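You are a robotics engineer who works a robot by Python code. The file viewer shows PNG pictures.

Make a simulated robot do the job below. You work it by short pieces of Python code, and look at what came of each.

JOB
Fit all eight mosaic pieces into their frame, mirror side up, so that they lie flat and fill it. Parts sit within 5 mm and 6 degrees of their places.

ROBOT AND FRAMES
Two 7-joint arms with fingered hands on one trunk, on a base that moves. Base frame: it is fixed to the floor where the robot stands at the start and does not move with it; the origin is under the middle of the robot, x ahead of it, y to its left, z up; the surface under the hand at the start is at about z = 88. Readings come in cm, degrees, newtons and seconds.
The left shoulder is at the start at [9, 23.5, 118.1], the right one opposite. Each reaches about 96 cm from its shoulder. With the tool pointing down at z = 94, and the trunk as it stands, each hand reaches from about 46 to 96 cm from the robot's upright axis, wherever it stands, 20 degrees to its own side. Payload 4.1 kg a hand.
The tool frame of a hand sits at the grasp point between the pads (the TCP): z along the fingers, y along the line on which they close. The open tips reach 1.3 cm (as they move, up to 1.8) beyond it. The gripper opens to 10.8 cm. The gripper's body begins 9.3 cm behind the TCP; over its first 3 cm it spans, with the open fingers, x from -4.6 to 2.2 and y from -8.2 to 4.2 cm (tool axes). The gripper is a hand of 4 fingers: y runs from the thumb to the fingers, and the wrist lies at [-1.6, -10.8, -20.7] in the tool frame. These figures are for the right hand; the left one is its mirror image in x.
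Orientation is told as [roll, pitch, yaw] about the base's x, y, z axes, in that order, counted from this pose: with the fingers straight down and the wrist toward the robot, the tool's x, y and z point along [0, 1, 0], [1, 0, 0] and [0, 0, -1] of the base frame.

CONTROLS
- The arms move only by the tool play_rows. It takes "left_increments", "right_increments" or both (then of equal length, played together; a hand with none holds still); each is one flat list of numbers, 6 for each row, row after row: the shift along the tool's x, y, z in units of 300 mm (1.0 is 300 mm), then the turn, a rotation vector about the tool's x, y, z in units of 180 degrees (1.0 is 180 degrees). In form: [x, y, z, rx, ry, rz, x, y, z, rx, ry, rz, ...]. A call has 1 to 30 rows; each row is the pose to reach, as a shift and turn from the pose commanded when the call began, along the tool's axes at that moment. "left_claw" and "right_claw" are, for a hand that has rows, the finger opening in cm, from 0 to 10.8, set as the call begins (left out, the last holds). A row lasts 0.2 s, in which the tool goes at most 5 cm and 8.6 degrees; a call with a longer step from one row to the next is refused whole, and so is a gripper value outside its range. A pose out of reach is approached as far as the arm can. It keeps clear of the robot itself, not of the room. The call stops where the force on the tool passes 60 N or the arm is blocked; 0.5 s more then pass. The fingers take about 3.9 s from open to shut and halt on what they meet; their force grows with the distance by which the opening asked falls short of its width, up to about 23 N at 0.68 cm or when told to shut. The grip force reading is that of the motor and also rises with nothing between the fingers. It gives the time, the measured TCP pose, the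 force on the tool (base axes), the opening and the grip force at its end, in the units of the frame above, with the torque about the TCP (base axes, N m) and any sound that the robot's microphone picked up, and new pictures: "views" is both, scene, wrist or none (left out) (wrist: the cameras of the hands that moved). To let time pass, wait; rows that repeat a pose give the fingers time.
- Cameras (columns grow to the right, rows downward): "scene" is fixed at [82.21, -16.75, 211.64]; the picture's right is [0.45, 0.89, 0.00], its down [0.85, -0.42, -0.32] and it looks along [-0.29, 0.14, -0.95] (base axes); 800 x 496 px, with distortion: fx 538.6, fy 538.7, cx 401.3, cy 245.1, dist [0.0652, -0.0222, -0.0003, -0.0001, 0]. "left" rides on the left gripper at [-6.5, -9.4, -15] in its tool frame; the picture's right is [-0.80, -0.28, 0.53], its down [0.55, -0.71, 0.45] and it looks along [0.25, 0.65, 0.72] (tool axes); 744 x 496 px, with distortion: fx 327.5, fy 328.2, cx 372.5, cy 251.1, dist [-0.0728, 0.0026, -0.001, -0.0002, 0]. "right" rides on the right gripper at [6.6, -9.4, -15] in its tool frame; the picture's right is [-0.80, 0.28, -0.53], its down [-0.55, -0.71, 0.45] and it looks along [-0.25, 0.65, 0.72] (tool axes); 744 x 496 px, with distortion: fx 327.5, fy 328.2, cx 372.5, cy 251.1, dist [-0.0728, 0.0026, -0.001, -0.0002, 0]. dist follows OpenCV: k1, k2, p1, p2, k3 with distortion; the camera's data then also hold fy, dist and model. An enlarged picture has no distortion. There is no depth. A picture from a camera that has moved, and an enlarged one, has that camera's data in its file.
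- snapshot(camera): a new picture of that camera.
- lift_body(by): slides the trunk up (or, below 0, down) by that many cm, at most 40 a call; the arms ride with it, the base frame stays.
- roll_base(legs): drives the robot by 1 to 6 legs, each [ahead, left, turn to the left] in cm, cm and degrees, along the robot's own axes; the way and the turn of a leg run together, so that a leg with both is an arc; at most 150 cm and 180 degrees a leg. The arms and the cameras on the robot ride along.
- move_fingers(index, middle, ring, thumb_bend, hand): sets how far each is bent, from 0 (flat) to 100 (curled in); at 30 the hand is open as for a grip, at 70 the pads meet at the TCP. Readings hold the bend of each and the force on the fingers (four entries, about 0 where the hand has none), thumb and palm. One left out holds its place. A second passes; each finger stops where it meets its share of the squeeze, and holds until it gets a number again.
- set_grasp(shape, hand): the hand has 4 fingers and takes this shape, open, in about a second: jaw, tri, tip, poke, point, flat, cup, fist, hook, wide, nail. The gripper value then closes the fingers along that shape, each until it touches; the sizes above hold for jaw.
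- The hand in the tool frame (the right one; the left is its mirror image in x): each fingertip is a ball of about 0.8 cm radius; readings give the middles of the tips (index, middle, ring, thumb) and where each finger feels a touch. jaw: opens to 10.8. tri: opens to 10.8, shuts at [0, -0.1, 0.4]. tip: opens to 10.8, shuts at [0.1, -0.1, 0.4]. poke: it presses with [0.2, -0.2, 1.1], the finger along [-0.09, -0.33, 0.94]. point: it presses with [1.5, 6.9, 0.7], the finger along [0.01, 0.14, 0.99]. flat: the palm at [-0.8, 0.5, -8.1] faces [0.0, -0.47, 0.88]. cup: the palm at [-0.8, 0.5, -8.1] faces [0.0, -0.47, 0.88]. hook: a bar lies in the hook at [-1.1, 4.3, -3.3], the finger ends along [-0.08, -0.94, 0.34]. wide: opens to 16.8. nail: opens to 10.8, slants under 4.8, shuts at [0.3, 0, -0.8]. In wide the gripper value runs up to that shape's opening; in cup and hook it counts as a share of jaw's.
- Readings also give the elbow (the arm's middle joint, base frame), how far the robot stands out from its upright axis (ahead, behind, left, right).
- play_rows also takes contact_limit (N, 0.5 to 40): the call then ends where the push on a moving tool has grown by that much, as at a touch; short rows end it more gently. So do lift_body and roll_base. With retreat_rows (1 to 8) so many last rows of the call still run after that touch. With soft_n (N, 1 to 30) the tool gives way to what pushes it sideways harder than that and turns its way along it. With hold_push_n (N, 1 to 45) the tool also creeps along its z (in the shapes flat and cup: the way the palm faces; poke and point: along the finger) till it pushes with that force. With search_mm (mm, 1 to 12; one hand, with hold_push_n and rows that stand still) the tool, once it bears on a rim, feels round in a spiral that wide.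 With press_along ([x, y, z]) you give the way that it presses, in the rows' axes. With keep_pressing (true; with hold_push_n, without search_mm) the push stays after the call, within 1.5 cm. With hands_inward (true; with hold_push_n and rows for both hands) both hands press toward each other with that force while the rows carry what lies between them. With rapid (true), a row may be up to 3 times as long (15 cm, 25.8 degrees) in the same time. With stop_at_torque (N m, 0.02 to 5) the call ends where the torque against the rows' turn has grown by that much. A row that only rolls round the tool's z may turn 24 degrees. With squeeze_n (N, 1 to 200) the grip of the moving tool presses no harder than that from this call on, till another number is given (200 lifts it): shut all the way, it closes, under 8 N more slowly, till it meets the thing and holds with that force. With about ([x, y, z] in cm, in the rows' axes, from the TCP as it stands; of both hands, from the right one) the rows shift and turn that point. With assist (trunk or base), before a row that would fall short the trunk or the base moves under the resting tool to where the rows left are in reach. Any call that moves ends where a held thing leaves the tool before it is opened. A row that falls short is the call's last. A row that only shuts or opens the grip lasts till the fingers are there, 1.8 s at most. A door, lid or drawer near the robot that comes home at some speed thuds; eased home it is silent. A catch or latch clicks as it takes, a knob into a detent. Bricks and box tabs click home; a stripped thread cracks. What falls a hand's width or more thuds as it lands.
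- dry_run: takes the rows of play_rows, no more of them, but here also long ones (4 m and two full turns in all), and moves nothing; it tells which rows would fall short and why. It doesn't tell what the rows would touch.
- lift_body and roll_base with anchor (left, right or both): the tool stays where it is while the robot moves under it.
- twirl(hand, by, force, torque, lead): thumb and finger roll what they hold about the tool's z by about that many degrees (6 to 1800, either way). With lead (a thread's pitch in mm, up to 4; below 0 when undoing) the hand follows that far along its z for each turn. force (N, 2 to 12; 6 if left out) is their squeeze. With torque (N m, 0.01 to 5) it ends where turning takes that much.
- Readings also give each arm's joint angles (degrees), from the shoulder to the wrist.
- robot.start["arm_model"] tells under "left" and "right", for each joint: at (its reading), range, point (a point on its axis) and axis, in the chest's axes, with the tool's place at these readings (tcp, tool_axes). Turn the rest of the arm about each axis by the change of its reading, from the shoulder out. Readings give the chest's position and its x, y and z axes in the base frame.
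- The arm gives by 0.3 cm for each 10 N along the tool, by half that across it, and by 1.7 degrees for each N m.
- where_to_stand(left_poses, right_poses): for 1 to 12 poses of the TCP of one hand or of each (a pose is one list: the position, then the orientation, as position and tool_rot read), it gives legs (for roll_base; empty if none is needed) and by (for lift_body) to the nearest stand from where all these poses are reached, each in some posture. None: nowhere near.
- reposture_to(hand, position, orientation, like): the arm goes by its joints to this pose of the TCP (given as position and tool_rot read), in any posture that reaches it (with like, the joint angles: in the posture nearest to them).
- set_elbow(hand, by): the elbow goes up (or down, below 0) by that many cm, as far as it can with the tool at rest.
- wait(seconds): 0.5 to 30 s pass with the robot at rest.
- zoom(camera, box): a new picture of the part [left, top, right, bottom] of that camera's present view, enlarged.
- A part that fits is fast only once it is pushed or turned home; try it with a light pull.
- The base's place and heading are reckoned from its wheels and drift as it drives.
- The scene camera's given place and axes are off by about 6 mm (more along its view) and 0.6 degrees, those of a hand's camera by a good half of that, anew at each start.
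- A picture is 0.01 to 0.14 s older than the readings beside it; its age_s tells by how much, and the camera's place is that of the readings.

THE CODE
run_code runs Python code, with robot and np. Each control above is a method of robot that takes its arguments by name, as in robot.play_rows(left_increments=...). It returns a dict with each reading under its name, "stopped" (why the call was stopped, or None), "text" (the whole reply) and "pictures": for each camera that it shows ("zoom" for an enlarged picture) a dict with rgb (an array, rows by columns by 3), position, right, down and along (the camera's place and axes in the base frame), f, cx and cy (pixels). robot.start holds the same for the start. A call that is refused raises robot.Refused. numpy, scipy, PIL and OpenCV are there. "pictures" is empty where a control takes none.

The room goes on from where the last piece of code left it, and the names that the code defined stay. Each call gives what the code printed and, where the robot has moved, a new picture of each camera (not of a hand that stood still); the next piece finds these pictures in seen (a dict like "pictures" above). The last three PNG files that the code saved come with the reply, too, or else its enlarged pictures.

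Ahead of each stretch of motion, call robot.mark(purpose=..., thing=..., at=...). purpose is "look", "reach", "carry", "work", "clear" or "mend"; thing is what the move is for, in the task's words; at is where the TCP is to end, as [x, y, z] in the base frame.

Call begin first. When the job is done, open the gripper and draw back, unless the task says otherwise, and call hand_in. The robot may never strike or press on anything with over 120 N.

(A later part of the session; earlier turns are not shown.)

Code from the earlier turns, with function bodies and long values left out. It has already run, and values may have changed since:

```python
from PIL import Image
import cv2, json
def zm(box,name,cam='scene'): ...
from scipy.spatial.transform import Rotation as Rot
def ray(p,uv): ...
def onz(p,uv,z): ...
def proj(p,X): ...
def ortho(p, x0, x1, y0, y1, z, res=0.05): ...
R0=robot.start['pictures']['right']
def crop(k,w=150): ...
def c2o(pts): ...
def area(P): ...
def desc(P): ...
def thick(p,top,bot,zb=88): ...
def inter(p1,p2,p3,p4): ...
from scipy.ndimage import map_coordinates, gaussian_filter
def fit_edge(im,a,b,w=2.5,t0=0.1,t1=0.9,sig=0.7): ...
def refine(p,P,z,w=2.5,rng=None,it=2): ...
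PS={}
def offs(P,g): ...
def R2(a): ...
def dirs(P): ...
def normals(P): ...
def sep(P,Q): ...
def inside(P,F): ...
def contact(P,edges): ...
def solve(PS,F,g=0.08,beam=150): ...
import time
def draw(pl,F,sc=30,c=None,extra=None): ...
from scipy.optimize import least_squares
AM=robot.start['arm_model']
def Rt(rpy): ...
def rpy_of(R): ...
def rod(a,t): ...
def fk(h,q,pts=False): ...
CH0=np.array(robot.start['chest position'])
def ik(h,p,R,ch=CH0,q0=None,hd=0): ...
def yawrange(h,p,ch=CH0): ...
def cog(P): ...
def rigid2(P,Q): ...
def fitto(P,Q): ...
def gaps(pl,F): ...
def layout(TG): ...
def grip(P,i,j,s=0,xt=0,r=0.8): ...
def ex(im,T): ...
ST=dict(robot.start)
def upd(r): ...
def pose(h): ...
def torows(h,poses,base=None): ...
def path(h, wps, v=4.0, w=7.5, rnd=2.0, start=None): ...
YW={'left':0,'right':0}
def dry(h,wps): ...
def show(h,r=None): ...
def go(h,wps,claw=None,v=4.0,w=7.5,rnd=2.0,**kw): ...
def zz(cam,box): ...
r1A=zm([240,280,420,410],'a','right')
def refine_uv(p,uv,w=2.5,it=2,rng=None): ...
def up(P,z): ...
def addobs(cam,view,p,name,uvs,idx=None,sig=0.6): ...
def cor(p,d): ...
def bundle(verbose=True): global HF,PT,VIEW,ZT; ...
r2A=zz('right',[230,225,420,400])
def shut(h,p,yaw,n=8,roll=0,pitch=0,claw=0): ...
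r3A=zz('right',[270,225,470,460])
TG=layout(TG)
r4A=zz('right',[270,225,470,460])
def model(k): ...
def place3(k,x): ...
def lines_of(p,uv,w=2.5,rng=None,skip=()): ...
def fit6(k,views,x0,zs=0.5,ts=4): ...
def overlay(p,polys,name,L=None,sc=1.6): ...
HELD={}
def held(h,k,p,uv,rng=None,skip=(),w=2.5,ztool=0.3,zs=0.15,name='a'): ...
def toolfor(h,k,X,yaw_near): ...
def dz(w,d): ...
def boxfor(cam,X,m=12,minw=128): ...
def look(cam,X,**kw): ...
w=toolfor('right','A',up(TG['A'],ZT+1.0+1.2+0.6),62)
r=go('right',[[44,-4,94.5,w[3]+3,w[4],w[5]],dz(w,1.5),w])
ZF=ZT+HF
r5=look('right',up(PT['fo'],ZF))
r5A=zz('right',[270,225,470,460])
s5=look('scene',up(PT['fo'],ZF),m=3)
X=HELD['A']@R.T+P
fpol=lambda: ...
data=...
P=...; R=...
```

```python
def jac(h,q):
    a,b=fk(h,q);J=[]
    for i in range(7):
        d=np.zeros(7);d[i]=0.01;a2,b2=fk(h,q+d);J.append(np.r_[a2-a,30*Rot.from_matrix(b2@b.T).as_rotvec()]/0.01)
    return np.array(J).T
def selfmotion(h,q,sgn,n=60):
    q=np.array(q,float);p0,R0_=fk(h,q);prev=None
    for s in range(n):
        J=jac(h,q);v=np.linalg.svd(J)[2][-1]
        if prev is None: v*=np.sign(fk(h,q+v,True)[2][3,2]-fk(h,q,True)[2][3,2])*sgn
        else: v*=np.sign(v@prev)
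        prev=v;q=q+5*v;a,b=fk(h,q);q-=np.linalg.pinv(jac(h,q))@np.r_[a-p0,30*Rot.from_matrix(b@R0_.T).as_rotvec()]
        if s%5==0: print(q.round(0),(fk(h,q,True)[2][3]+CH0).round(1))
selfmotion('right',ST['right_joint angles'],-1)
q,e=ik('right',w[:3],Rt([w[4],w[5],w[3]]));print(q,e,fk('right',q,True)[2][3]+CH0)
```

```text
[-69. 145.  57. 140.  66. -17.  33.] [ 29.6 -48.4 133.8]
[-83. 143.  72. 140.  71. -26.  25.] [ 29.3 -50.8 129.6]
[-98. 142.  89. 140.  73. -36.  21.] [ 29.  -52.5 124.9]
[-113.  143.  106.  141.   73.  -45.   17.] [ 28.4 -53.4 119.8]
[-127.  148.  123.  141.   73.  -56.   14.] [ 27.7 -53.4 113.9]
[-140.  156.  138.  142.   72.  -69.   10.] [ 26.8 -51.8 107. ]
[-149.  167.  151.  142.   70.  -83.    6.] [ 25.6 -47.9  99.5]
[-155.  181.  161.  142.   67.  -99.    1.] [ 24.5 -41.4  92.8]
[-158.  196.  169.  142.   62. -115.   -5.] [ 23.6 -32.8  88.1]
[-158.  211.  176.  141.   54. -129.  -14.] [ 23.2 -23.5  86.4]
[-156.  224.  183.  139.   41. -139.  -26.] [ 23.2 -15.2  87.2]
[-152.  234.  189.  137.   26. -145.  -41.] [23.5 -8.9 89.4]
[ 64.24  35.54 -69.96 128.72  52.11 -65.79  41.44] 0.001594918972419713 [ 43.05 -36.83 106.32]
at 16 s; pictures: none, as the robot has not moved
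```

```python
selfmotion('right',ST['right_joint angles'],1,40)
qa=np.array(ST['right_joint angles'])
def simj(h,qa,qb,ch=None):
    ch=np.array(ST['chest position']) if ch is None else ch
    for t in np.linspace(0,1,7):
        p,R,J=fk(h,qa+(qb-qa)*t,True);print('  ',(p+ch).round(1),rpy_of(R).round(0),'elbow',(J[3]+ch).round(0))
for tgt in ([47,8,99],[46,0,99]):
    q,e=ik('right',tgt,Rt([w[4],w[5],w[3]]));print(q,e);simj('right',qa,q)
dry('right',[[42.6,-12,99,71.6,3,0]]);dry('right',[[43,-15,98,71.6,3,0]])
```

```text
[-65. 147.  51. 140.  61. -13.  37.] [ 29.7 -47.4 135.2]
[-59. 150.  42. 139.  46.  -7.  52.] [ 29.9 -45.6 137.2]
[-58. 151.  37. 136.  29.  -2.  68.] [ 30.  -44.9 137.9]
[-58. 152.  36. 133.  11.   1.  85.] [ 30.2 -44.7 137.9]
[-59. 151.  37. 130.  -6.   4. 102.] [ 30.3 -44.9 137.4]
[-61. 150.  40. 126. -24.   7. 119.] [ 30.4 -45.5 136.6]
[-65. 149.  46. 123. -40.  12. 135.] [ 30.5 -46.5 135.2]
[-72. 147.  57. 120. -55.  18. 149.] [ 30.5 -48.  132.9]
[ 73.48  38.15 -64.94 131.02  63.19 -67.87  44.14] 0.0022942138877856846
   [ 42.3 -10.8  94.8] [ 2.  0. 72.] elbow [ 30. -48. 135.]
   [ 50.2 -26.9 101.8] [-11.  -1.  48.] elbow [ 18. -55. 137.]
   [ 51.7 -37.  104.6] [-9. -9. 29.] elbow [ 10. -60. 130.]
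   [ 53.4 -36.3 101.7] [  3. -14.  20.] elbow [ 11. -62. 118.]
   [ 56.  -24.3  99. ] [ 14. -13.  25.] elbow [ 20. -59. 109.]
   [54.4 -6.6 99.2] [ 15. -10.  43.] elbow [ 34. -50. 107.]
   [46.9  7.9 99. ] [ 3.  0. 65.] elbow [ 45. -37. 113.]
[ 59.1   43.54 -49.56 138.81  66.87 -77.6   34.93] 0.0069888685006488545
   [ 42.3 -10.8  94.8] [ 2.  0. 72.] elbow [ 30. -48. 135.]
   [ 49. -26. 101.] [-11.   1.  50.] elbow [ 19. -54. 137.]
   [ 50.  -35.9 103.7] [-12.  -5.  33.] elbow [ 10. -59. 131.]
   [ 50.3 -37.  101.4] [-3. -8. 25.] elbow [  9. -62. 120.]
   [ 51.7 -28.5  98.2] [ 7. -9. 28.] elbow [ 16. -61. 110.]
   [ 51.2 -14.   97.9] [10. -7. 43.] elbow [ 28. -54. 105.]
   [45.9 -0.1 99. ] [ 3.  0. 65.] elbow [ 40. -43. 107.]
2 rows: every row is in reach
right fingertips at the last pose, as now bent (base frame): [[42.9, -8.2, 98.7], [44.7, -8.9, 98.7], [45.4, -13.5, 106.0], [41.7, -16.4, 98.8]]
2 rows: every row is in reach
right fingertips at the last pose, as now bent (base frame): [[43.3, -11.2, 97.7], [45.1, -11.9, 97.6], [45.8, -16.5, 105.0], [42.1, -19.4, 97.7]]
at 16 s; pictures: scene
```

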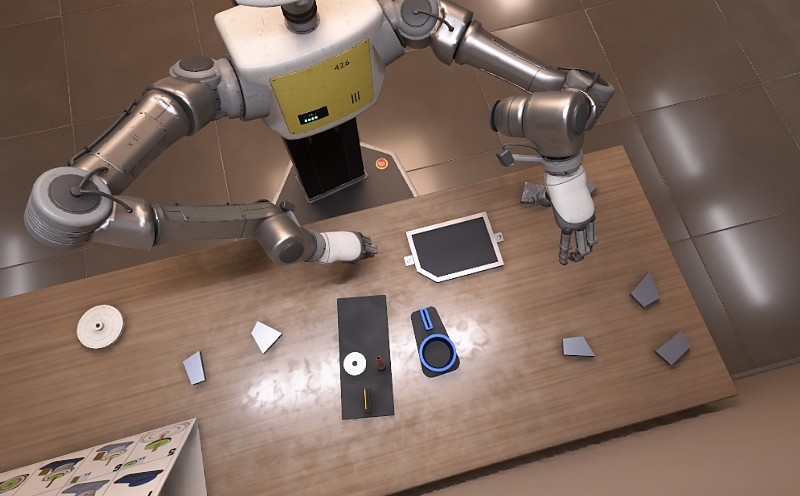

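```python
def go(h,wps,claw=None,v=4.0,w=7.5,rnd=2.0,check=True,**kw):
    ps=path(h,wps,v,w,rnd)
    if check:
        q=ps
        while len(q)>30:q=q[(len(q)+1)%2::2]
        t=robot.dry_run(**{h+'_increments':torows(h,q)})['text']
        if 'every row is in reach' not in t: raise RuntimeError(t)
    base=None
    while ps:
        n=len(ps) if len(ps)<=30 else min(30,len(ps)-6)
        a={h+'_increments':torows(h,ps[:n],base)}
        if claw is not None:a[h+'_claw']=float(claw)
        r=upd(robot.play_rows(**a,**kw));base=ps[n-1];ps=ps[n:]
        if r['stopped'] or 'out of reach' in r['text']: print('STOPPED',r['stopped'],[l for l in r['text'].split('\n') if 'reach' in l]);break
    YW[h]=wps[-1][3];return r
robot.mark(purpose='mend',thing='mosaic piece for the near right corner (arm posture at its joint ends)',at=[47,8,98])
r=go('right',[[43,-15,98,71.6,3,0]]);show('right')
try:
    r=upd(robot.reposture_to(hand='right',position=[47,7.9,98],orientation=[3.1,0.1,65.2],like=[70,39,-66,131,60,-66,44]));show('right');YW['right']=65
except robot.Refused as e: print('refused',e)
```

```text
t 17.9 stopped None
   position [43.04, -15.28, 98.19]
   tool_rot [2.8, -0.1, 71.6]
   force [0.1, -0.7, -1.4]
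   finger_gap 6.4
   grasp_force 7.9
   finger forces [4.2, 3.0, 0.0, 0.0, 7.2, 0.0]
   fingertips [[0.94, 3.85, 0.36], [-1.03, 3.7, 0.4], [-2.64, -0.39, -7.15], [-0.43, -4.28, 0.31]]
   joint angles [-52.1, 141.1, 48.8, 141.0, 104.5, -15.6, 0.8]
   right_touch: [[1.0, 3.29, 0.43], [-0.89, 3.21, 0.38], -, [-0.31, -3.7, 0.34]]
refused it found no way there; nothing moved
at 18 s; pictures: scene, right
```

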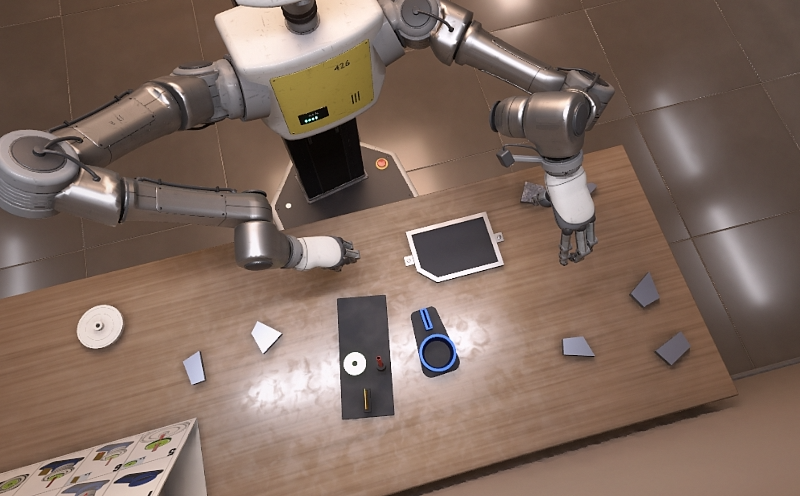

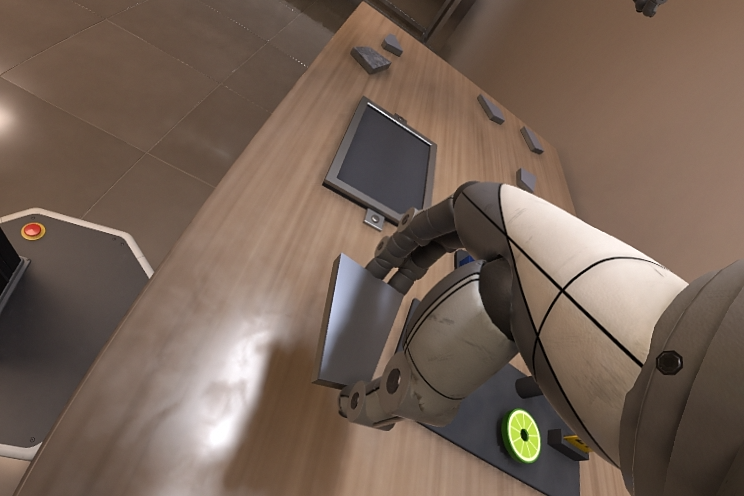

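```python
r6=look('right',up(PT['fo'],ZF));overlay(cor(r6,'right'),fpol(),'a')
qa=np.array(ST['right_joint angles']);ch=np.array(ST['chest position'])
def swing(h,qa,qb):
    P=np.array([fk(h,qa+(qb-qa)*t)[0]+ch for t in np.linspace(0,1,15)]);d=P[-1]-P[0];t=np.clip((P-P[0])@d/(d@d+1e-9),0,1)
    return np.linalg.norm(P-P[0]-t[:,None]*d,axis=1).max().round(1),P[:,2].min().round(1),P[:,0].max().round(1)
for tgt in ([47,0,98],[46,-10,98],[48,-15,98],[48,-22,98],[48,-30,98]):
    for yaw in(65,):
        for q0 in([70,39,-66,131,60,-66,44],[60,75,-50,140,90,-60,10],[30,85,-20,140,100,-60,-10]):
            q,e=ik('right',tgt,Rt([3,0,yaw]),q0=q0);print(tgt,yaw,q.round(0),round(e,2),swing('right',qa,q))
dry('right',[[50,-30,97,40,3,0],[52,-10,96,50,3,0],dz(w,2),w])
dry('right',[[55,-15,100,65,3,0],[52,0,96,65,3,0],dz(w,2),w])
```

```text
[47, 0, 98] 65 [ 59.  44. -51. 137.  66. -76.  34.] 0.01 (np.float64(19.6), np.float64(97.0), np.float64(50.4))
[47, 0, 98] 65 [ 68.  51. -63. 138.  66. -64.  38.] 0.01 (np.float64(18.9), np.float64(97.9), np.float64(50.8))
[47, 0, 98] 65 [ 64.  48. -57. 137.  66. -69.  36.] 0.01 (np.float64(19.2), np.float64(97.8), np.float64(50.5))
[46, -10, 98] 65 [ 44.  52. -33. 143.  75. -81.  21.] 0.01 (np.float64(18.8), np.float64(97.2), np.float64(46.8))
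[46, -10, 98] 65 [ 47.  56. -38. 143.  75. -75.  23.] 0.01 (np.float64(18.4), np.float64(97.6), np.float64(46.9))
[46, -10, 98] 65 [ 49.  58. -40. 143.  75. -73.  23.] 0.01 (np.float64(18.3), np.float64(97.7), np.float64(47.0))
[48, -15, 98] 65 [ 41.  59. -28. 139.  81. -77.  13.] 0.01 (np.float64(19.5), np.float64(97.7), np.float64(48.1))
[48, -15, 98] 65 [ 41.  59. -28. 139.  81. -77.  13.] 0.01 (np.float64(19.5), np.float64(97.7), np.float64(48.1))
[48, -15, 98] 65 [ 43.  62. -32. 139.  82. -73.  13.] 0.01 (np.float64(19.1), np.float64(97.8), np.float64(48.1))
[48, -22, 98] 65 [ 33.  69. -20. 137.  91. -73.   2.] 0.01 (np.float64(13.7), np.float64(97.9), np.float64(47.9))
[48, -22, 98] 65 [ 34.  70. -22. 137.  91. -71.   2.] 0.01 (np.float64(13.5), np.float64(97.9), np.float64(47.9))
[48, -22, 98] 65 [ 33.  69. -20. 137.  91. -73.   2.] 0.01 (np.float64(13.7), np.float64(97.9), np.float64(47.9))
[48, -30, 98] 65 [ 25.  80. -14. 131. 102. -67. -13.] 0.0 (np.float64(8.4), np.float64(97.9), np.float64(47.9))
[48, -30, 98] 65 [ 25.  80. -14. 131. 102. -67. -13.] 0.0 (np.float64(8.4), np.float64(97.9), np.float64(47.9))
[48, -30, 98] 65 [ 25.  80. -14. 131. 102. -67. -13.] 0.0 (np.float64(8.4), np.float64(97.9), np.float64(47.9))
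8 rows: right hand would fall short: row 5, 6, 7, 8 (row 5: joint 1, 2 at its end (1 is at the shoulder); short by 4.9 cm and 2.0 degrees; another posture of the arm reaches the last pose; with assist the robot looks for a place from which the rows are in reach)
right fingertips at the last pose, as now bent (base frame): [[47.8, 11.9, 90.6], [49.5, 11.1, 90.5], [49.7, 6.4, 97.8], [45.6, 4.0, 90.6]]
6 rows: right hand would fall short: row 3, 4, 5, 6 (row 3: joint 1, 2 at its end (1 is at the shoulder); short by 6.7 cm and 0.0 degrees; another posture of the arm reaches the last pose; with assist the robot looks for a place from which the rows are in reach)
right fingertips at the last pose, as now bent (base frame): [[47.8, 11.9, 90.6], [49.5, 11.1, 90.5], [49.7, 6.4, 97.8], [45.6, 4.0, 90.6]]
at 18 s; pictures: scene, a.png
```

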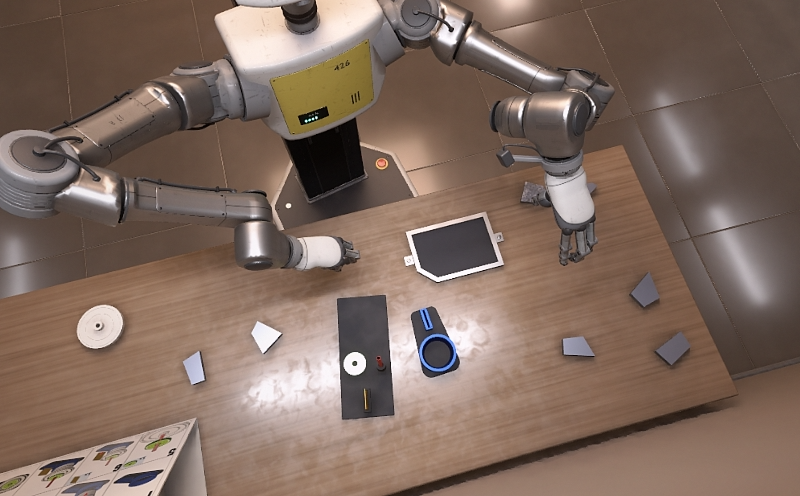

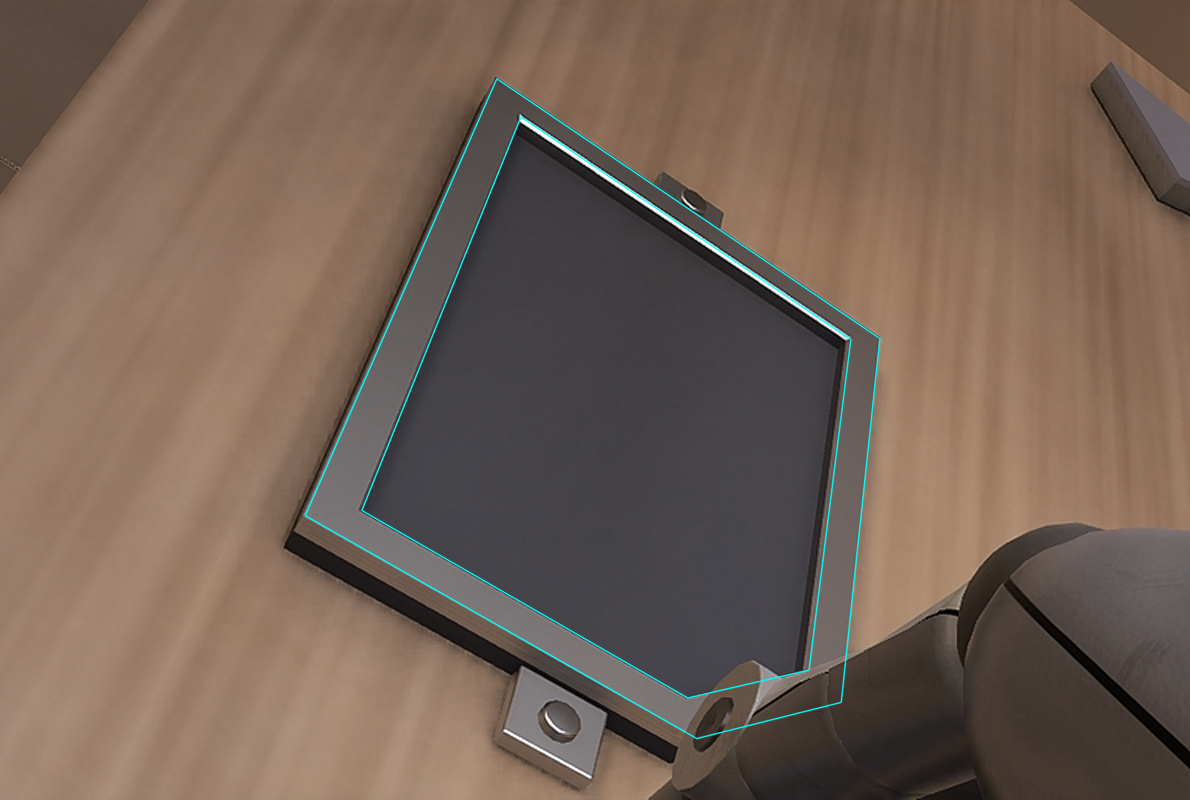

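```python
for tgt,like in (([47,0,98],[68,51,-63,138,66,-64,38]),([47,-8,98],[54,58,-45,141,74,-70,25]),([48,-22,98],[34,70,-22,137,91,-71,2]),([48,-30,98],[25,80,-14,131,102,-67,-13])):
    try:
        r=upd(robot.reposture_to(hand='right',position=tgt,orientation=[3.1,0.1,65.2],like=like));show('right');YW['right']=65;break
    except robot.Refused as e: print('refused',tgt,e)
robot.mark(purpose='carry',thing='mosaic piece for the near right corner',at=[47,7.95,90.2])
r=go('right',[dz(w,2),w],v=3);show('right')
r7=zz('right',[240,215,490,460]);s7=look('scene',up(PT['fo'],ZF),m=3)
P,R=pose('right');X=HELD['A']@R.T+P
overlay(cor(r7,'right'),[(X,(0,255,0))]+fpol(),'a');overlay(cor(s7,'scene'),[(X,(0,255,0))]+fpol(),'c')
```

```text
refused [47, 0, 98] it found no way there; nothing moved
refused [47, -8, 98] it found no way there; nothing moved
refused [48, -22, 98] it found no way there; nothing moved
refused [48, -30, 98] it found no way there; nothing moved
Traceback (most recent call last):
  File "code27", line 7, in <module>
    r=go('right',[dz(w,2),w],v=3);show('right')
  File "code25", line 8, in go
    if 'every row is in reach' not in t: raise RuntimeError(t)
                                         ^^^^^^^^^^^^^^^^^^^^^
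RuntimeError: right hand would fall short: row 4, 5, 6, 7, 8, 9, 10, 11 (row 4: joint 1, 2 at its end (1 is at the shoulder); short by 2.7 cm and 1.0 degrees; another posture of the arm reaches the last pose; with assist the robot looks for a place from which the rows are in reach)
right fingertips at the last pose, as now bent (base frame): [[47.8, 11.9, 90.6], [49.5, 11.1, 90.5], [49.7, 6.4, 97.8], [45.6, 4.0, 90.6]]
at 18 s; pictures: scene
```

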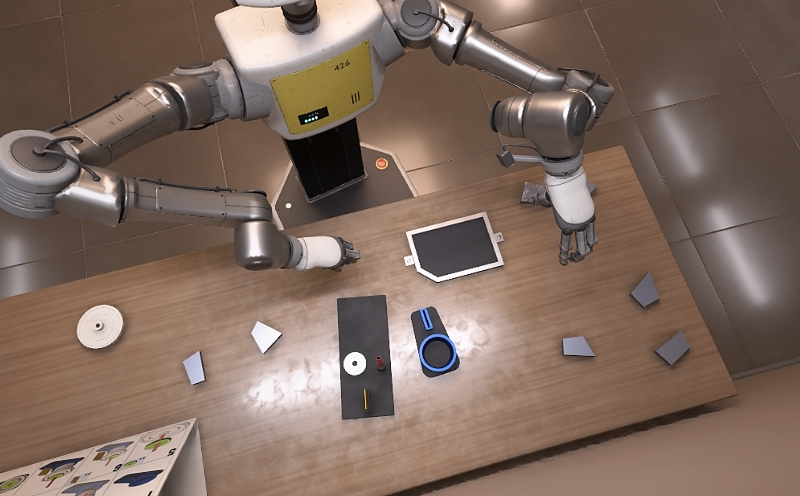

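```python
def ok(h,wps,v=4,w=7.5,rnd=2):
    q=path(h,wps,v,w,rnd)
    while len(q)>30:q=q[(len(q)+1)%2::2]
    t=robot.dry_run(**{h+'_increments':torows(h,q)})['text'].split('\n')[0]
    return (len(q),'OK' if 'every row' in t else t[t.find('('):][:70])
t=time.time()
for via in ([45,-32,96,90],[45,-40,96,72],[45,-40,96,90],[40,-45,95,80],[48,-45,95,80],[36,-48,95,90],[45,-35,106,72],[45,-25,115,72],[50,-30,96,110]):
    print(via,ok('right',[via+[3,0],[54,via[1]+8,96,70,3,0],[53,-8,96,65,3,0],dz(w,2),w]))
print(time.time()-t)
```

```text
[45, -32, 96, 90] (17, '(row 10: joint 1, 2 at its end (1 is at the shoulder); short by 3.5 cm')
[45, -40, 96, 72] (21, '(row 14: joint 1, 2 at its end (1 is at the shoulder); short by 2.8 cm')
[45, -40, 96, 90] (21, '(row 14: joint 1, 2 at its end (1 is at the shoulder); short by 2.8 cm')
[40, -45, 95, 80] (25, '(row 18: joint 1, 2 at its end (1 is at the shoulder); short by 2.8 cm')
[48, -45, 95, 80] (23, '(row 16: joint 1, 2 at its end (1 is at the shoulder); short by 2.5 cm')
[36, -48, 95, 90] (27, '(row 20: joint 1, 2 at its end (1 is at the shoulder); short by 2.1 cm')
[45, -35, 106, 72] (20, '(row 13: joint 1, 2 at its end (1 is at the shoulder); short by 3.5 cm')
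[45, -25, 115, 72] (18, '(row 11: joint 1, 2 at its end (1 is at the shoulder); short by 2.4 cm')
[50, -30, 96, 110] (19, '(row 12: joint 1, 2 at its end (1 is at the shoulder); short by 3.1 cm')
3.8762872219085693
at 18 s; pictures: scene
```

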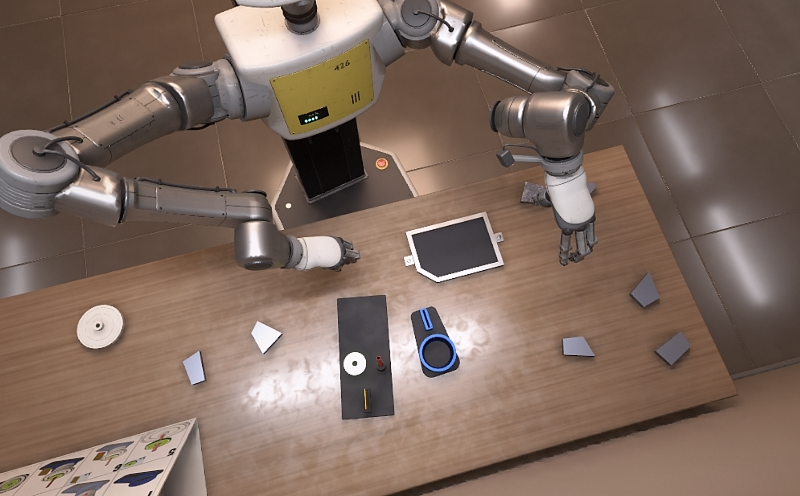

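```python
def track(h,q,p1,R1,ch,n=20):
    q=np.array(q,float);m=AM[h];mid=m['range'].mean(1);half=(m['range'][:,1]-m['range'][:,0])/2
    p0,R0_=fk(h,q);rv=Rot.from_matrix(R1@R0_.T).as_rotvec();p1=np.array(p1)-ch
    for t in np.linspace(0,1,n)[1:]:
        for _ in range(2):
            a,b=fk(h,q);q+=np.linalg.pinv(jac(h,q))@np.r_[p0+(p1-p0)*t-a,30*Rot.from_matrix(Rot.from_rotvec(rv*t).as_matrix()@R0_@b.T).as_rotvec()]
    return q
print('here');selfmotion('right',qa,-1,20);print('here up');selfmotion('right',qa,1,45)
for via in ([44,-25,98,72],[44,-32,98,72],[44,-40,98,72]):
    q=track('right',qa,via[:3],Rt([3,0,via[3]]),ch);print(via,q.round(0));selfmotion('right',q,-1,25);print(' up');selfmotion('right',q,1,45)
```

```text
here
[-55. 140.  52. 141. 102. -17.   2.] [ 24.8 -49.7 137.9]
[-70. 136.  67. 141.  96. -26.   5.] [ 24.8 -52.5 133.6]
[-86. 134.  84. 140.  93. -34.   6.] [ 24.7 -54.3 129.7]
[-102.  134.  102.  141.   90.  -41.    7.] [ 24.6 -55.4 125.7]
here up
[-50. 142.  46. 141. 107. -14.  -1.] [ 24.9 -48.2 139.7]
[-43. 147.  41. 140. 124.  -9. -14.] [ 25.1 -45.1 142.5]
[-40. 151.  40. 138. 143.  -9. -30.] [ 25.3 -43.2 143.9]
[-39. 153.  39. 135. 161. -10. -47.] [ 25.5 -41.6 144.9]
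[-37. 156.  37. 132. 179. -12. -63.] [ 25.7 -39.9 145.8]
[-36. 159.  33. 128. 196. -15. -80.] [ 26.  -37.8 146.6]
[-34. 164.  28. 125. 213. -19. -96.] [ 26.3 -35.1 147.6]
[ -32.  170.   20.  122.  228.  -26. -111.] [ 26.6 -31.2 148.6]
[ -31.  179.   12.  121.  242.  -36. -124.] [ 27.1 -25.5 149.1]
[44, -25, 98, 72] [-62. 127.  59. 132. 126. -32. -30.]
[-65. 126.  62. 132. 124. -33. -29.] [ 19.3 -55.7 133.2]
[-81. 124.  79. 132. 118. -37. -25.] [ 18.9 -57.  130.6]
[-98. 124.  96. 133. 113. -41. -22.] [ 18.6 -57.8 128.3]
[-115.  124.  114.  133.  109.  -45.  -20.] [ 18.3 -58.5 125.8]
[-131.  127.  131.  134.  105.  -51.  -18.] [ 18.  -59.  122.8]
 up
[-59. 128.  56. 132. 127. -32. -32.] [ 19.5 -55.  134.4]
[-47. 133.  42. 131. 139. -27. -41.] [ 20.3 -52.7 137.8]
[-40. 139.  33. 129. 155. -25. -55.] [ 21.3 -49.7 140.8]
[-37. 145.  27. 126. 172. -25. -70.] [ 22.4 -46.7 143.1]
[-35. 151.  21. 123. 189. -27. -86.] [ 23.6 -43.4 145. ]
[ -34.  158.   15.  119.  206.  -31. -102.] [ 24.9 -39.6 146.5]
[ -34.  166.    8.  117.  221.  -38. -116.] [ 26.5 -34.9 147.5]
[ -35.  176.   -1.  114.  235.  -47. -128.] [ 28.6 -28.9 147.7]
[ -38.  188.  -11.  113.  247.  -60. -136.] [ 31.  -22.  146.1]
[44, -32, 98, 72] [-64. 120.  59. 126. 133. -42. -44.]
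[-67. 119.  63. 126. 132. -42. -44.] [ 15.3 -57.9 131.7]
[-84. 118.  80. 126. 128. -44. -41.] [ 15.  -58.5 130.1]
[-101.  118.   98.  126.  124.  -46.  -39.] [ 14.7 -59.  128.8]
[-119.  118.  116.  127.  121.  -48.  -37.] [ 14.5 -59.4 127.4]
[-136.  119.  133.  128.  117.  -51.  -35.] [ 14.2 -59.8 125.7]
 up
[-61. 120.  56. 126. 134. -41. -45.] [ 15.5 -57.5 132.4]
[-46. 124.  39. 126. 141. -38. -51.] [ 16.3 -56.1 135. ]
[-36. 131.  26. 124. 154. -34. -62.] [ 17.7 -53.4 138.5]
[-33. 138.  19. 121. 171. -33. -77.] [ 19.4 -49.9 141.7]
[-32. 146.  12. 118. 187. -35. -92.] [ 21.4 -46.2 144.1]
[ -33.  154.    6.  114.  203.  -39. -107.] [ 23.7 -41.9 145.9]
[ -35.  164.   -1.  112.  219.  -46. -121.] [ 26.4 -36.8 146.8]
[ -38.  174.  -10.  109.  233.  -56. -132.] [ 29.6 -30.9 146.5]
[ -43.  186.  -20.  108.  245.  -68. -141.] [ 32.9 -24.6 144.3]
[44, -40, 98, 72] [-65. 114.  59. 117. 139. -51. -58.]
[-69. 114.  62. 117. 138. -52. -57.] [ 12.3 -59.1 130.5]
[-86. 113.  80. 116. 136. -53. -56.] [ 12.1 -59.3 129.9]
[-104.  113.   97.  117.  134.  -53.  -55.] [ 11.9 -59.5 129.3]
[-121.  113.  115.  117.  131.  -54.  -54.] [ 11.8 -59.7 128.8]
[-139.  114.  133.  118.  129.  -55.  -53.] [ 11.6 -59.9 128.1]
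 up
[-62. 114.  55. 117. 139. -51. -58.] [ 12.4 -58.9 130.9]
[-45. 116.  37. 117. 143. -50. -61.] [ 12.8 -58.4 132.2]
[-33. 122.  21. 116. 152. -46. -68.] [ 14.1 -56.6 135.3]
[-30. 131.  11. 113. 167. -44. -81.] [ 16.5 -53.2 139.4]
[-31. 141.   5. 110. 183. -44. -96.] [ 19.4 -49.2 142.5]
[ -34.  150.   -1.  107.  199.  -48. -111.] [ 22.7 -44.8 144.5]
[ -38.  160.   -8.  103.  215.  -54. -124.] [ 26.4 -39.9 145.3]
[ -43.  170.  -17.  101.  229.  -64. -135.] [ 30.4 -34.5 144.5]
[ -49.  181.  -27.   99.  242.  -75. -143.] [ 34.5 -29.  141.9]
at 18 s; pictures: none, as the robot has not moved
```

```python
robot.mark(purpose='mend',thing='mosaic piece for the near right corner (arm posture at its joint ends)',at=[47,8,100])
done=False
for tgt,yaw,uselike in (([47,8,98],65,False),([47,8,104],65,True),([47,8,104],65,False),([48,-10,104],65,True),([48,-25,104],65,True),([48,-35,100],65,True),([48,-35,106],65,True),([46,-42,100],72,True)):
    q,e=ik('right',tgt,Rt([3,0,yaw]),q0=[40,70,-30,135,90,-60,0])
    try:
        kw={'like':[float(v) for v in q]} if uselike else {}
        r=upd(robot.reposture_to(hand='right',position=tgt,orientation=[3.1,0.1,yaw],**kw));show('right');YW['right']=yaw;done=True;break
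    except robot.Refused as e: print('refused',tgt,q.round(0),swing('right',qa,q),e)
```

```text
refused [47, 8, 98] [ 75.  39. -69. 131.  61. -65.  46.] (np.float64(20.5), np.float64(97.9), np.float64(53.7)) it found no way there; nothing moved
refused [47, 8, 104] [ 80.  40. -62. 131.  71. -68.  45.] (np.float64(20.4), np.float64(98.5), np.float64(53.9)) it found no way there; nothing moved
refused [47, 8, 104] [ 80.  40. -62. 131.  71. -68.  45.] (np.float64(20.4), np.float64(98.5), np.float64(53.9)) it found no way there; nothing moved
refused [48, -10, 104] [ 56.  58. -34. 139.  85. -77.  23.] (np.float64(19.2), np.float64(98.5), np.float64(48.9)) it found no way there; nothing moved
refused [48, -25, 104] [ 39.  79. -18. 134. 104. -71.  -2.] (np.float64(9.3), np.float64(98.5), np.float64(47.9)) it found no way there; nothing moved
refused [48, -35, 100] [ 20.  85.  -7. 126. 111. -69. -22.] (np.float64(5.5), np.float64(98.5), np.float64(47.9)) it found no way there; nothing moved
refused [48, -35, 106] [ 26.  88.  -4. 124. 117. -73. -20.] (np.float64(3.4), np.float64(98.5), np.float64(48.1)) it found no way there; nothing moved
refused [46, -42, 100] [  9.  87.   5. 117. 120. -77. -41.] (np.float64(6.3), np.float64(98.5), np.float64(48.5)) it found no way there; nothing moved
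at 18 s; pictures: scene
```

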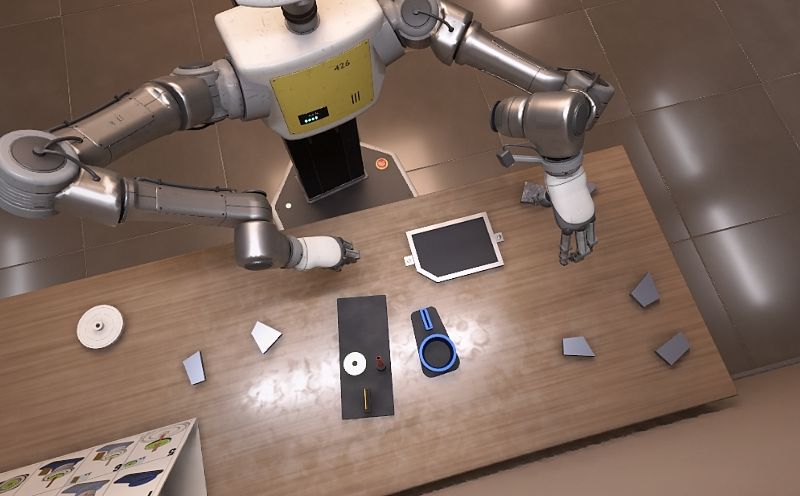

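```python
def tilt(h,qa,qb):
    return max(np.degrees(np.arccos(-fk(h,qa+(qb-qa)*t)[1][2,2])) for t in np.linspace(0,1,11)).round(1)
for tgt,yaw in (([48,-25,104],65),([48,-35,100],65),([46,-42,100],72),([50,-45,98],72),([52,-40,98],90),([55,-35,98],100)):
    for q0 in([40,70,-30,135,90,-60,0],[30,100,-30,125,120,-50,-30]):
        q,e=ik('right',tgt,Rt([3,0,yaw]),q0=q0);print(tgt,yaw,q.round(0),swing('right',qa,q)[0],tilt('right',qa,q))
for vias in ([[45,-50,95,72],[58,-42,95,72]],[[36,-50,94,90],[55,-45,94,90]],[[36,-50,94,90],[55,-45,94,30]],[[34,-42,94,40],[55,-42,94,40]],[[34,-42,94,20],[55,-42,94,20]],[[40,-40,94,0],[56,-35,94,0]],[[42,-35,96,10],[56,-30,96,10]]):
    print(vias,ok('right',[v+[3,0] for v in vias]+[[54,-10,96,(vias[-1][3]+65)/2,3,0],dz(w,2),w]))
```

```text
[48, -25, 104] 65 [ 39.  79. -18. 134. 104. -71.  -2.] 9.3 7.4
[48, -25, 104] 65 [ 39.  79. -18. 134. 104. -71.  -2.] 9.3 7.4
[48, -35, 100] 65 [ 20.  85.  -7. 126. 111. -69. -22.] 5.5 9.4
[48, -35, 100] 65 [ 20.  87.  -8. 126. 112. -67. -23.] 5.3 9.3
[46, -42, 100] 72 [  9.  87.   5. 117. 120. -77. -41.] 6.3 11.5
[46, -42, 100] 72 [  9.  88.   4. 117. 120. -76. -41.] 6.2 11.5
[50, -45, 98] 72 [ 19.  85.  -8. 107. 119. -78. -47.] 8.1 13.9
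[50, -45, 98] 72 [ 19.  85.  -8. 107. 119. -78. -47.] 8.1 13.9
[52, -40, 98] 90 [ 41.  83. -30. 104. 124. -82. -59.] 9.1 14.9
[52, -40, 98] 90 [ 41.  83. -30. 104. 124. -82. -59.] 9.1 14.9
[55, -35, 98] 100 [ 56.  77. -45. 100. 126. -84. -64.] 13.2 14.6
[55, -35, 98] 100 [ 56.  77. -45. 100. 126. -84. -64.] 13.2 14.6
[[45, -50, 95, 72], [58, -42, 95, 72]] (27, '(row 13: joint 1, 5 at its end (1 is at the shoulder); short by 3.9 cm')
[[36, -50, 94, 90], [55, -45, 94, 90]] (29, '(row 14: joint 1, 5 at its end (1 is at the shoulder); short by 4.1 cm')
[[36, -50, 94, 90], [55, -45, 94, 30]] (16, '(row 13: joint 1, 2 at its end (1 is at the shoulder); short by 5.4 cm')
[[34, -42, 94, 40], [55, -42, 94, 40]] (27, '(row 20: joint 1, 2 at its end (1 is at the shoulder); short by 2.1 cm')
[[34, -42, 94, 20], [55, -42, 94, 20]] (27, '(row 4: joint 2, 4, 5 at its end (1 is at the shoulder); short by 1.0 ')
[[40, -40, 94, 0], [56, -35, 94, 0]] (26, '(row 19: joint 1, 2 at its end (1 is at the shoulder); short by 2.1 cm')
[[42, -35, 96, 10], [56, -30, 96, 10]] (23, '(row 16: joint 1, 2 at its end (1 is at the shoulder); short by 1.8 cm')
at 18 s; pictures: scene
```

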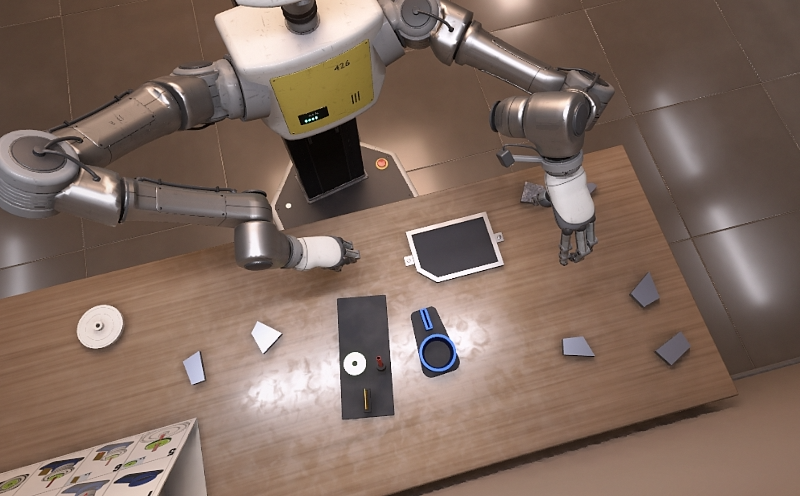

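```python
for via in ([36,-30,98,72],[36,-38,98,72],[34,-45,98,72],[33,-38,98,80],[38,-48,98,72]):
    q=track('right',qa,via[:3],Rt([3,0,via[3]]),ch);print(via,q.round(0),ok('right',[via+[3,0]]));selfmotion('right',q,-1,35)
```

```text
[36, -30, 98, 72] [-53. 108.  51. 143. 121. -42. -31.] (6, 'OK')
[-49. 108.  47. 143. 121. -42. -31.] [  8.7 -60.2 129. ]
[-31. 106.  30. 144. 120. -44. -29.] [  8.6 -60.6 127.8]
[-14.  99.  17. 145. 116. -51. -25.] [  8.3 -61.7 123.2]
[ -5.  84.  16. 146. 110. -66. -18.] [  8.6 -62.1 113.7]
[  1.  69.  18. 147. 107. -84. -13.] [ 10.7 -59.9 103.9]
[   7.   53.   23.  147.  106. -101.   -9.] [ 14.2 -55.   95.5]
[  14.   38.   29.  147.  106. -119.   -5.] [ 18.8 -48.3  89.4]
[36, -38, 98, 72] [-55.  99.  53. 133. 128. -55. -46.] (8, 'OK')
[-51.  99.  50. 134. 127. -56. -45.] [  4.  -61.2 125.5]
[-33.  93.  37. 135. 123. -62. -40.] [  3.6 -61.9 120.8]
[-19.  82.  31. 136. 117. -74. -33.] [  4.1 -62.  112.9]
[ -8.  68.  30. 137. 113. -90. -27.] [  6.4 -60.  103.7]
[   2.   54.   33.  138.  110. -107.  -21.] [ 10.7 -55.8  95.7]
[  11.   40.   39.  138.  109. -125.  -16.] [ 16.4 -49.9  90. ]
[  20.   29.   46.  139.  112. -142.   -8.] [ 22.6 -43.2  87.3]
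[34, -45, 98, 72] [-55.  92.  55. 126. 129. -66. -55.] (10, 'OK')
[-52.  90.  53. 127. 128. -68. -54.] [ -0.3 -61.4 122.1]
[-34.  82.  44. 128. 123. -77. -47.] [ -0.3 -61.6 115.3]
[-20.  71.  40. 129. 118. -91. -40.] [  1.4 -60.6 106.9]
[  -8.   59.   41.  130.  114. -107.  -33.] [  5.5 -57.7  98.7]
[   4.   47.   46.  131.  112. -124.  -26.] [ 11.5 -53.2  92.4]
[  14.   36.   52.  131.  114. -141.  -18.] [ 18.4 -47.8  88.9]
[  24.   28.   60.  131.  121. -156.   -7.] [ 24.7 -42.9  88.2]
[33, -38, 98, 80] [-56.  97.  56. 135. 130. -61. -53.] (8, 'OK')
[-52.  96.  53. 135. 130. -62. -52.] [  2.4 -61.3 124.5]
[-35.  89.  41. 137. 126. -69. -46.] [  2.1 -61.9 119.1]
[-20.  78.  35. 138. 121. -82. -39.] [  2.9 -61.6 110.9]
[ -8.  65.  34. 139. 118. -97. -32.] [  5.8 -59.2 101.9]
[   2.   51.   38.  139.  117. -114.  -24.] [ 10.5 -54.8  94.3]
[  11.   38.   43.  140.  119. -130.  -16.] [ 16.4 -49.   89.2]
[  20.   28.   50.  139.  125. -145.   -6.] [ 22.3 -43.   87. ]
[38, -48, 98, 72] [-58. 100.  54. 116. 135. -65. -63.] (10, 'OK')
[-55.  99.  51. 116. 135. -65. -63.] [  3.9 -61.1 125.8]
[-37.  93.  39. 117. 129. -71. -57.] [  3.3 -61.9 121.3]
[-21.  83.  33. 119. 122. -82. -49.] [  3.5 -62.  113.8]
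[ -9.  70.  33. 120. 115. -97. -42.] [  5.8 -60.5 105.2]
[   1.   57.   37.  121.  109. -113.  -36.] [ 10.3 -57.   97.7]
[  12.   45.   43.  122.  106. -130.  -30.] [ 16.4 -52.1  92.4]
[  22.   34.   51.  122.  104. -148.  -24.] [ 23.3 -46.4  90. ]
at 18 s; pictures: scene
```

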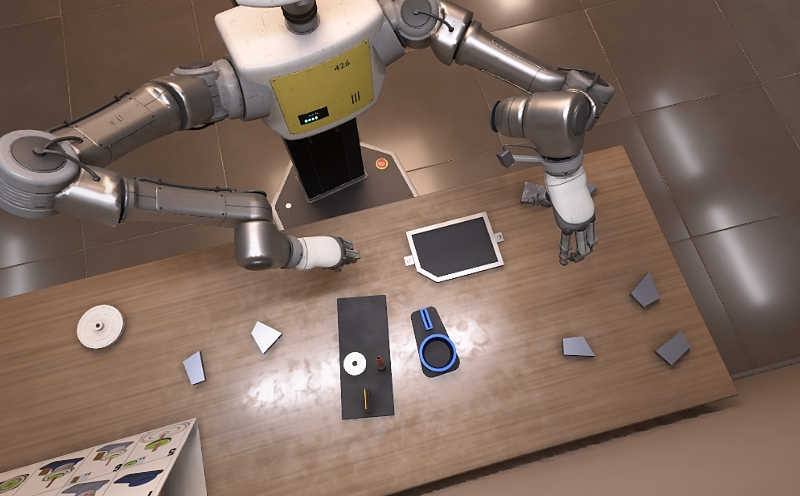

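```python
robot.mark(purpose='mend',thing='mosaic piece for the near right corner (arm posture at its joint ends)',at=[36,-38,98])
r=go('right',[[36,-38,98,72,3,0]]);show('right');print(ST['right_elbow'])
selfmotion('right',ST['right_joint angles'],-1,30)
if ST['right_joint angles'][1]<104:
    r=upd(robot.set_elbow(hand='right',by=float(105-ST['right_elbow'][2])));show('right');print(ST['right_elbow'])
    print(ok('right',[[50,-25,97,68,3,0],[50,-5,95,65,3,0],dz(w,2),w]))
```

```text
t 20.0 stopped None
   position [35.69, -37.78, 97.71]
   tool_rot [3.2, 0.0, 71.8]
   force [-0.6, 0.0, 0.0]
   finger_gap 6.4
   grasp_force 7.6
   finger forces [4.2, 3.1, 0.0, 0.0, 7.3, 0.1]
   fingertips [[0.94, 3.85, 0.36], [-1.03, 3.7, 0.4], [-2.64, -0.39, -7.15], [-0.43, -4.28, 0.31]]
   joint angles [-47.2, 96.3, 47.6, 135.4, 125.2, -57.0, -42.9]
   right_touch: [[0.96, 3.21, 0.45], [-0.93, 3.26, 0.32], -, [-0.31, -3.69, 0.33]]
[3.17, -61.26, 124.25]
[-44.  95.  45. 136. 124. -58. -42.] [  3.1 -61.6 123.1]
[-27.  87.  35. 137. 119. -68. -36.] [  3.  -62.1 116.6]
[-14.  74.  31. 138. 114. -82. -29.] [  4.4 -61.1 107.8]
[ -4.  60.  33. 139. 111. -99. -24.] [  7.9 -57.9  99. ]
[   6.   46.   37.  139.  110. -116.  -18.] [ 13.1 -52.7  92.1]
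[  15.   34.   43.  140.  111. -133.  -12.] [ 19.3 -46.3  88. ]
t 21.4 stopped None
   position [35.68, -37.97, 97.7]
   tool_rot [3.2, 0.0, 71.8]
   force [-0.2, -0.8, -1.8]
   finger_gap 6.4
   grasp_force 7.8
   finger forces [4.2, 3.2, 0.1, 0.0, 7.2, 0.1]
   fingertips [[0.94, 3.85, 0.36], [-1.03, 3.7, 0.4], [-2.64, -0.39, -7.15], [-0.43, -4.28, 0.31]]
   joint angles [-11.7, 71.0, 31.2, 138.3, 113.4, -85.6, -28.1]
   right_touch: [[0.99, 3.34, 0.41], [-0.94, 3.15, 0.36], -, [-0.31, -3.7, 0.38]]
[4.94, -60.59, 105.43]
(15, 'OK')
at 21 s; pictures: scene, right
```

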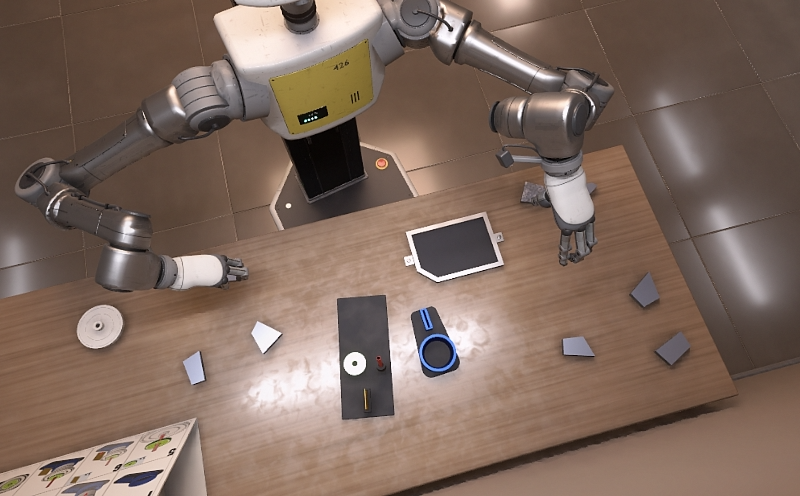

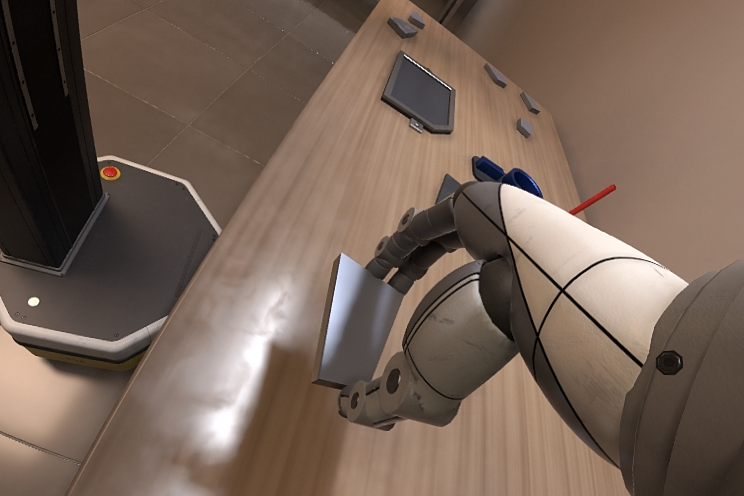

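```python
robot.mark(purpose='carry',thing='mosaic piece for the near right corner',at=[47,7.95,90.2])
r=go('right',[[50,-25,97,68,3,0],[50,-5,95,65,3,0],dz(w,2),w]);show('right');print(ST['right_elbow'])
r7=zz('right',[240,215,490,460]);s7=look('scene',up(PT['fo'],ZF),m=3)
P,R=pose('right');X=HELD['A']@R.T+P
overlay(cor(r7,'right'),[(X,(0,255,0))]+fpol(),'a');overlay(cor(s7,'scene'),[(X,(0,255,0))]+fpol(),'c')
```

```text
t 25.4 stopped None
   position [47.3, 8.17, 90.99]
   tool_rot [3.0, 0.0, 65.4]
   force [-0.6, 0.0, 0.1]
   finger_gap 6.4
   grasp_force 7.8
   finger forces [4.2, 3.1, 0.0, 0.0, 7.3, 0.1]
   fingertips [[0.94, 3.85, 0.36], [-1.03, 3.7, 0.4], [-2.64, -0.39, -7.15], [-0.43, -4.28, 0.31]]
   joint angles [49.8, 24.2, -53.0, 128.4, 49.2, -84.6, 29.3]
   right_touch: [[1.05, 3.31, 0.37], [-0.98, 3.23, 0.42], -, [-0.3, -3.67, 0.37]]
[39.12, -32.51, 95.8]
at 25 s; pictures: scene, right, a.png, c.png
```

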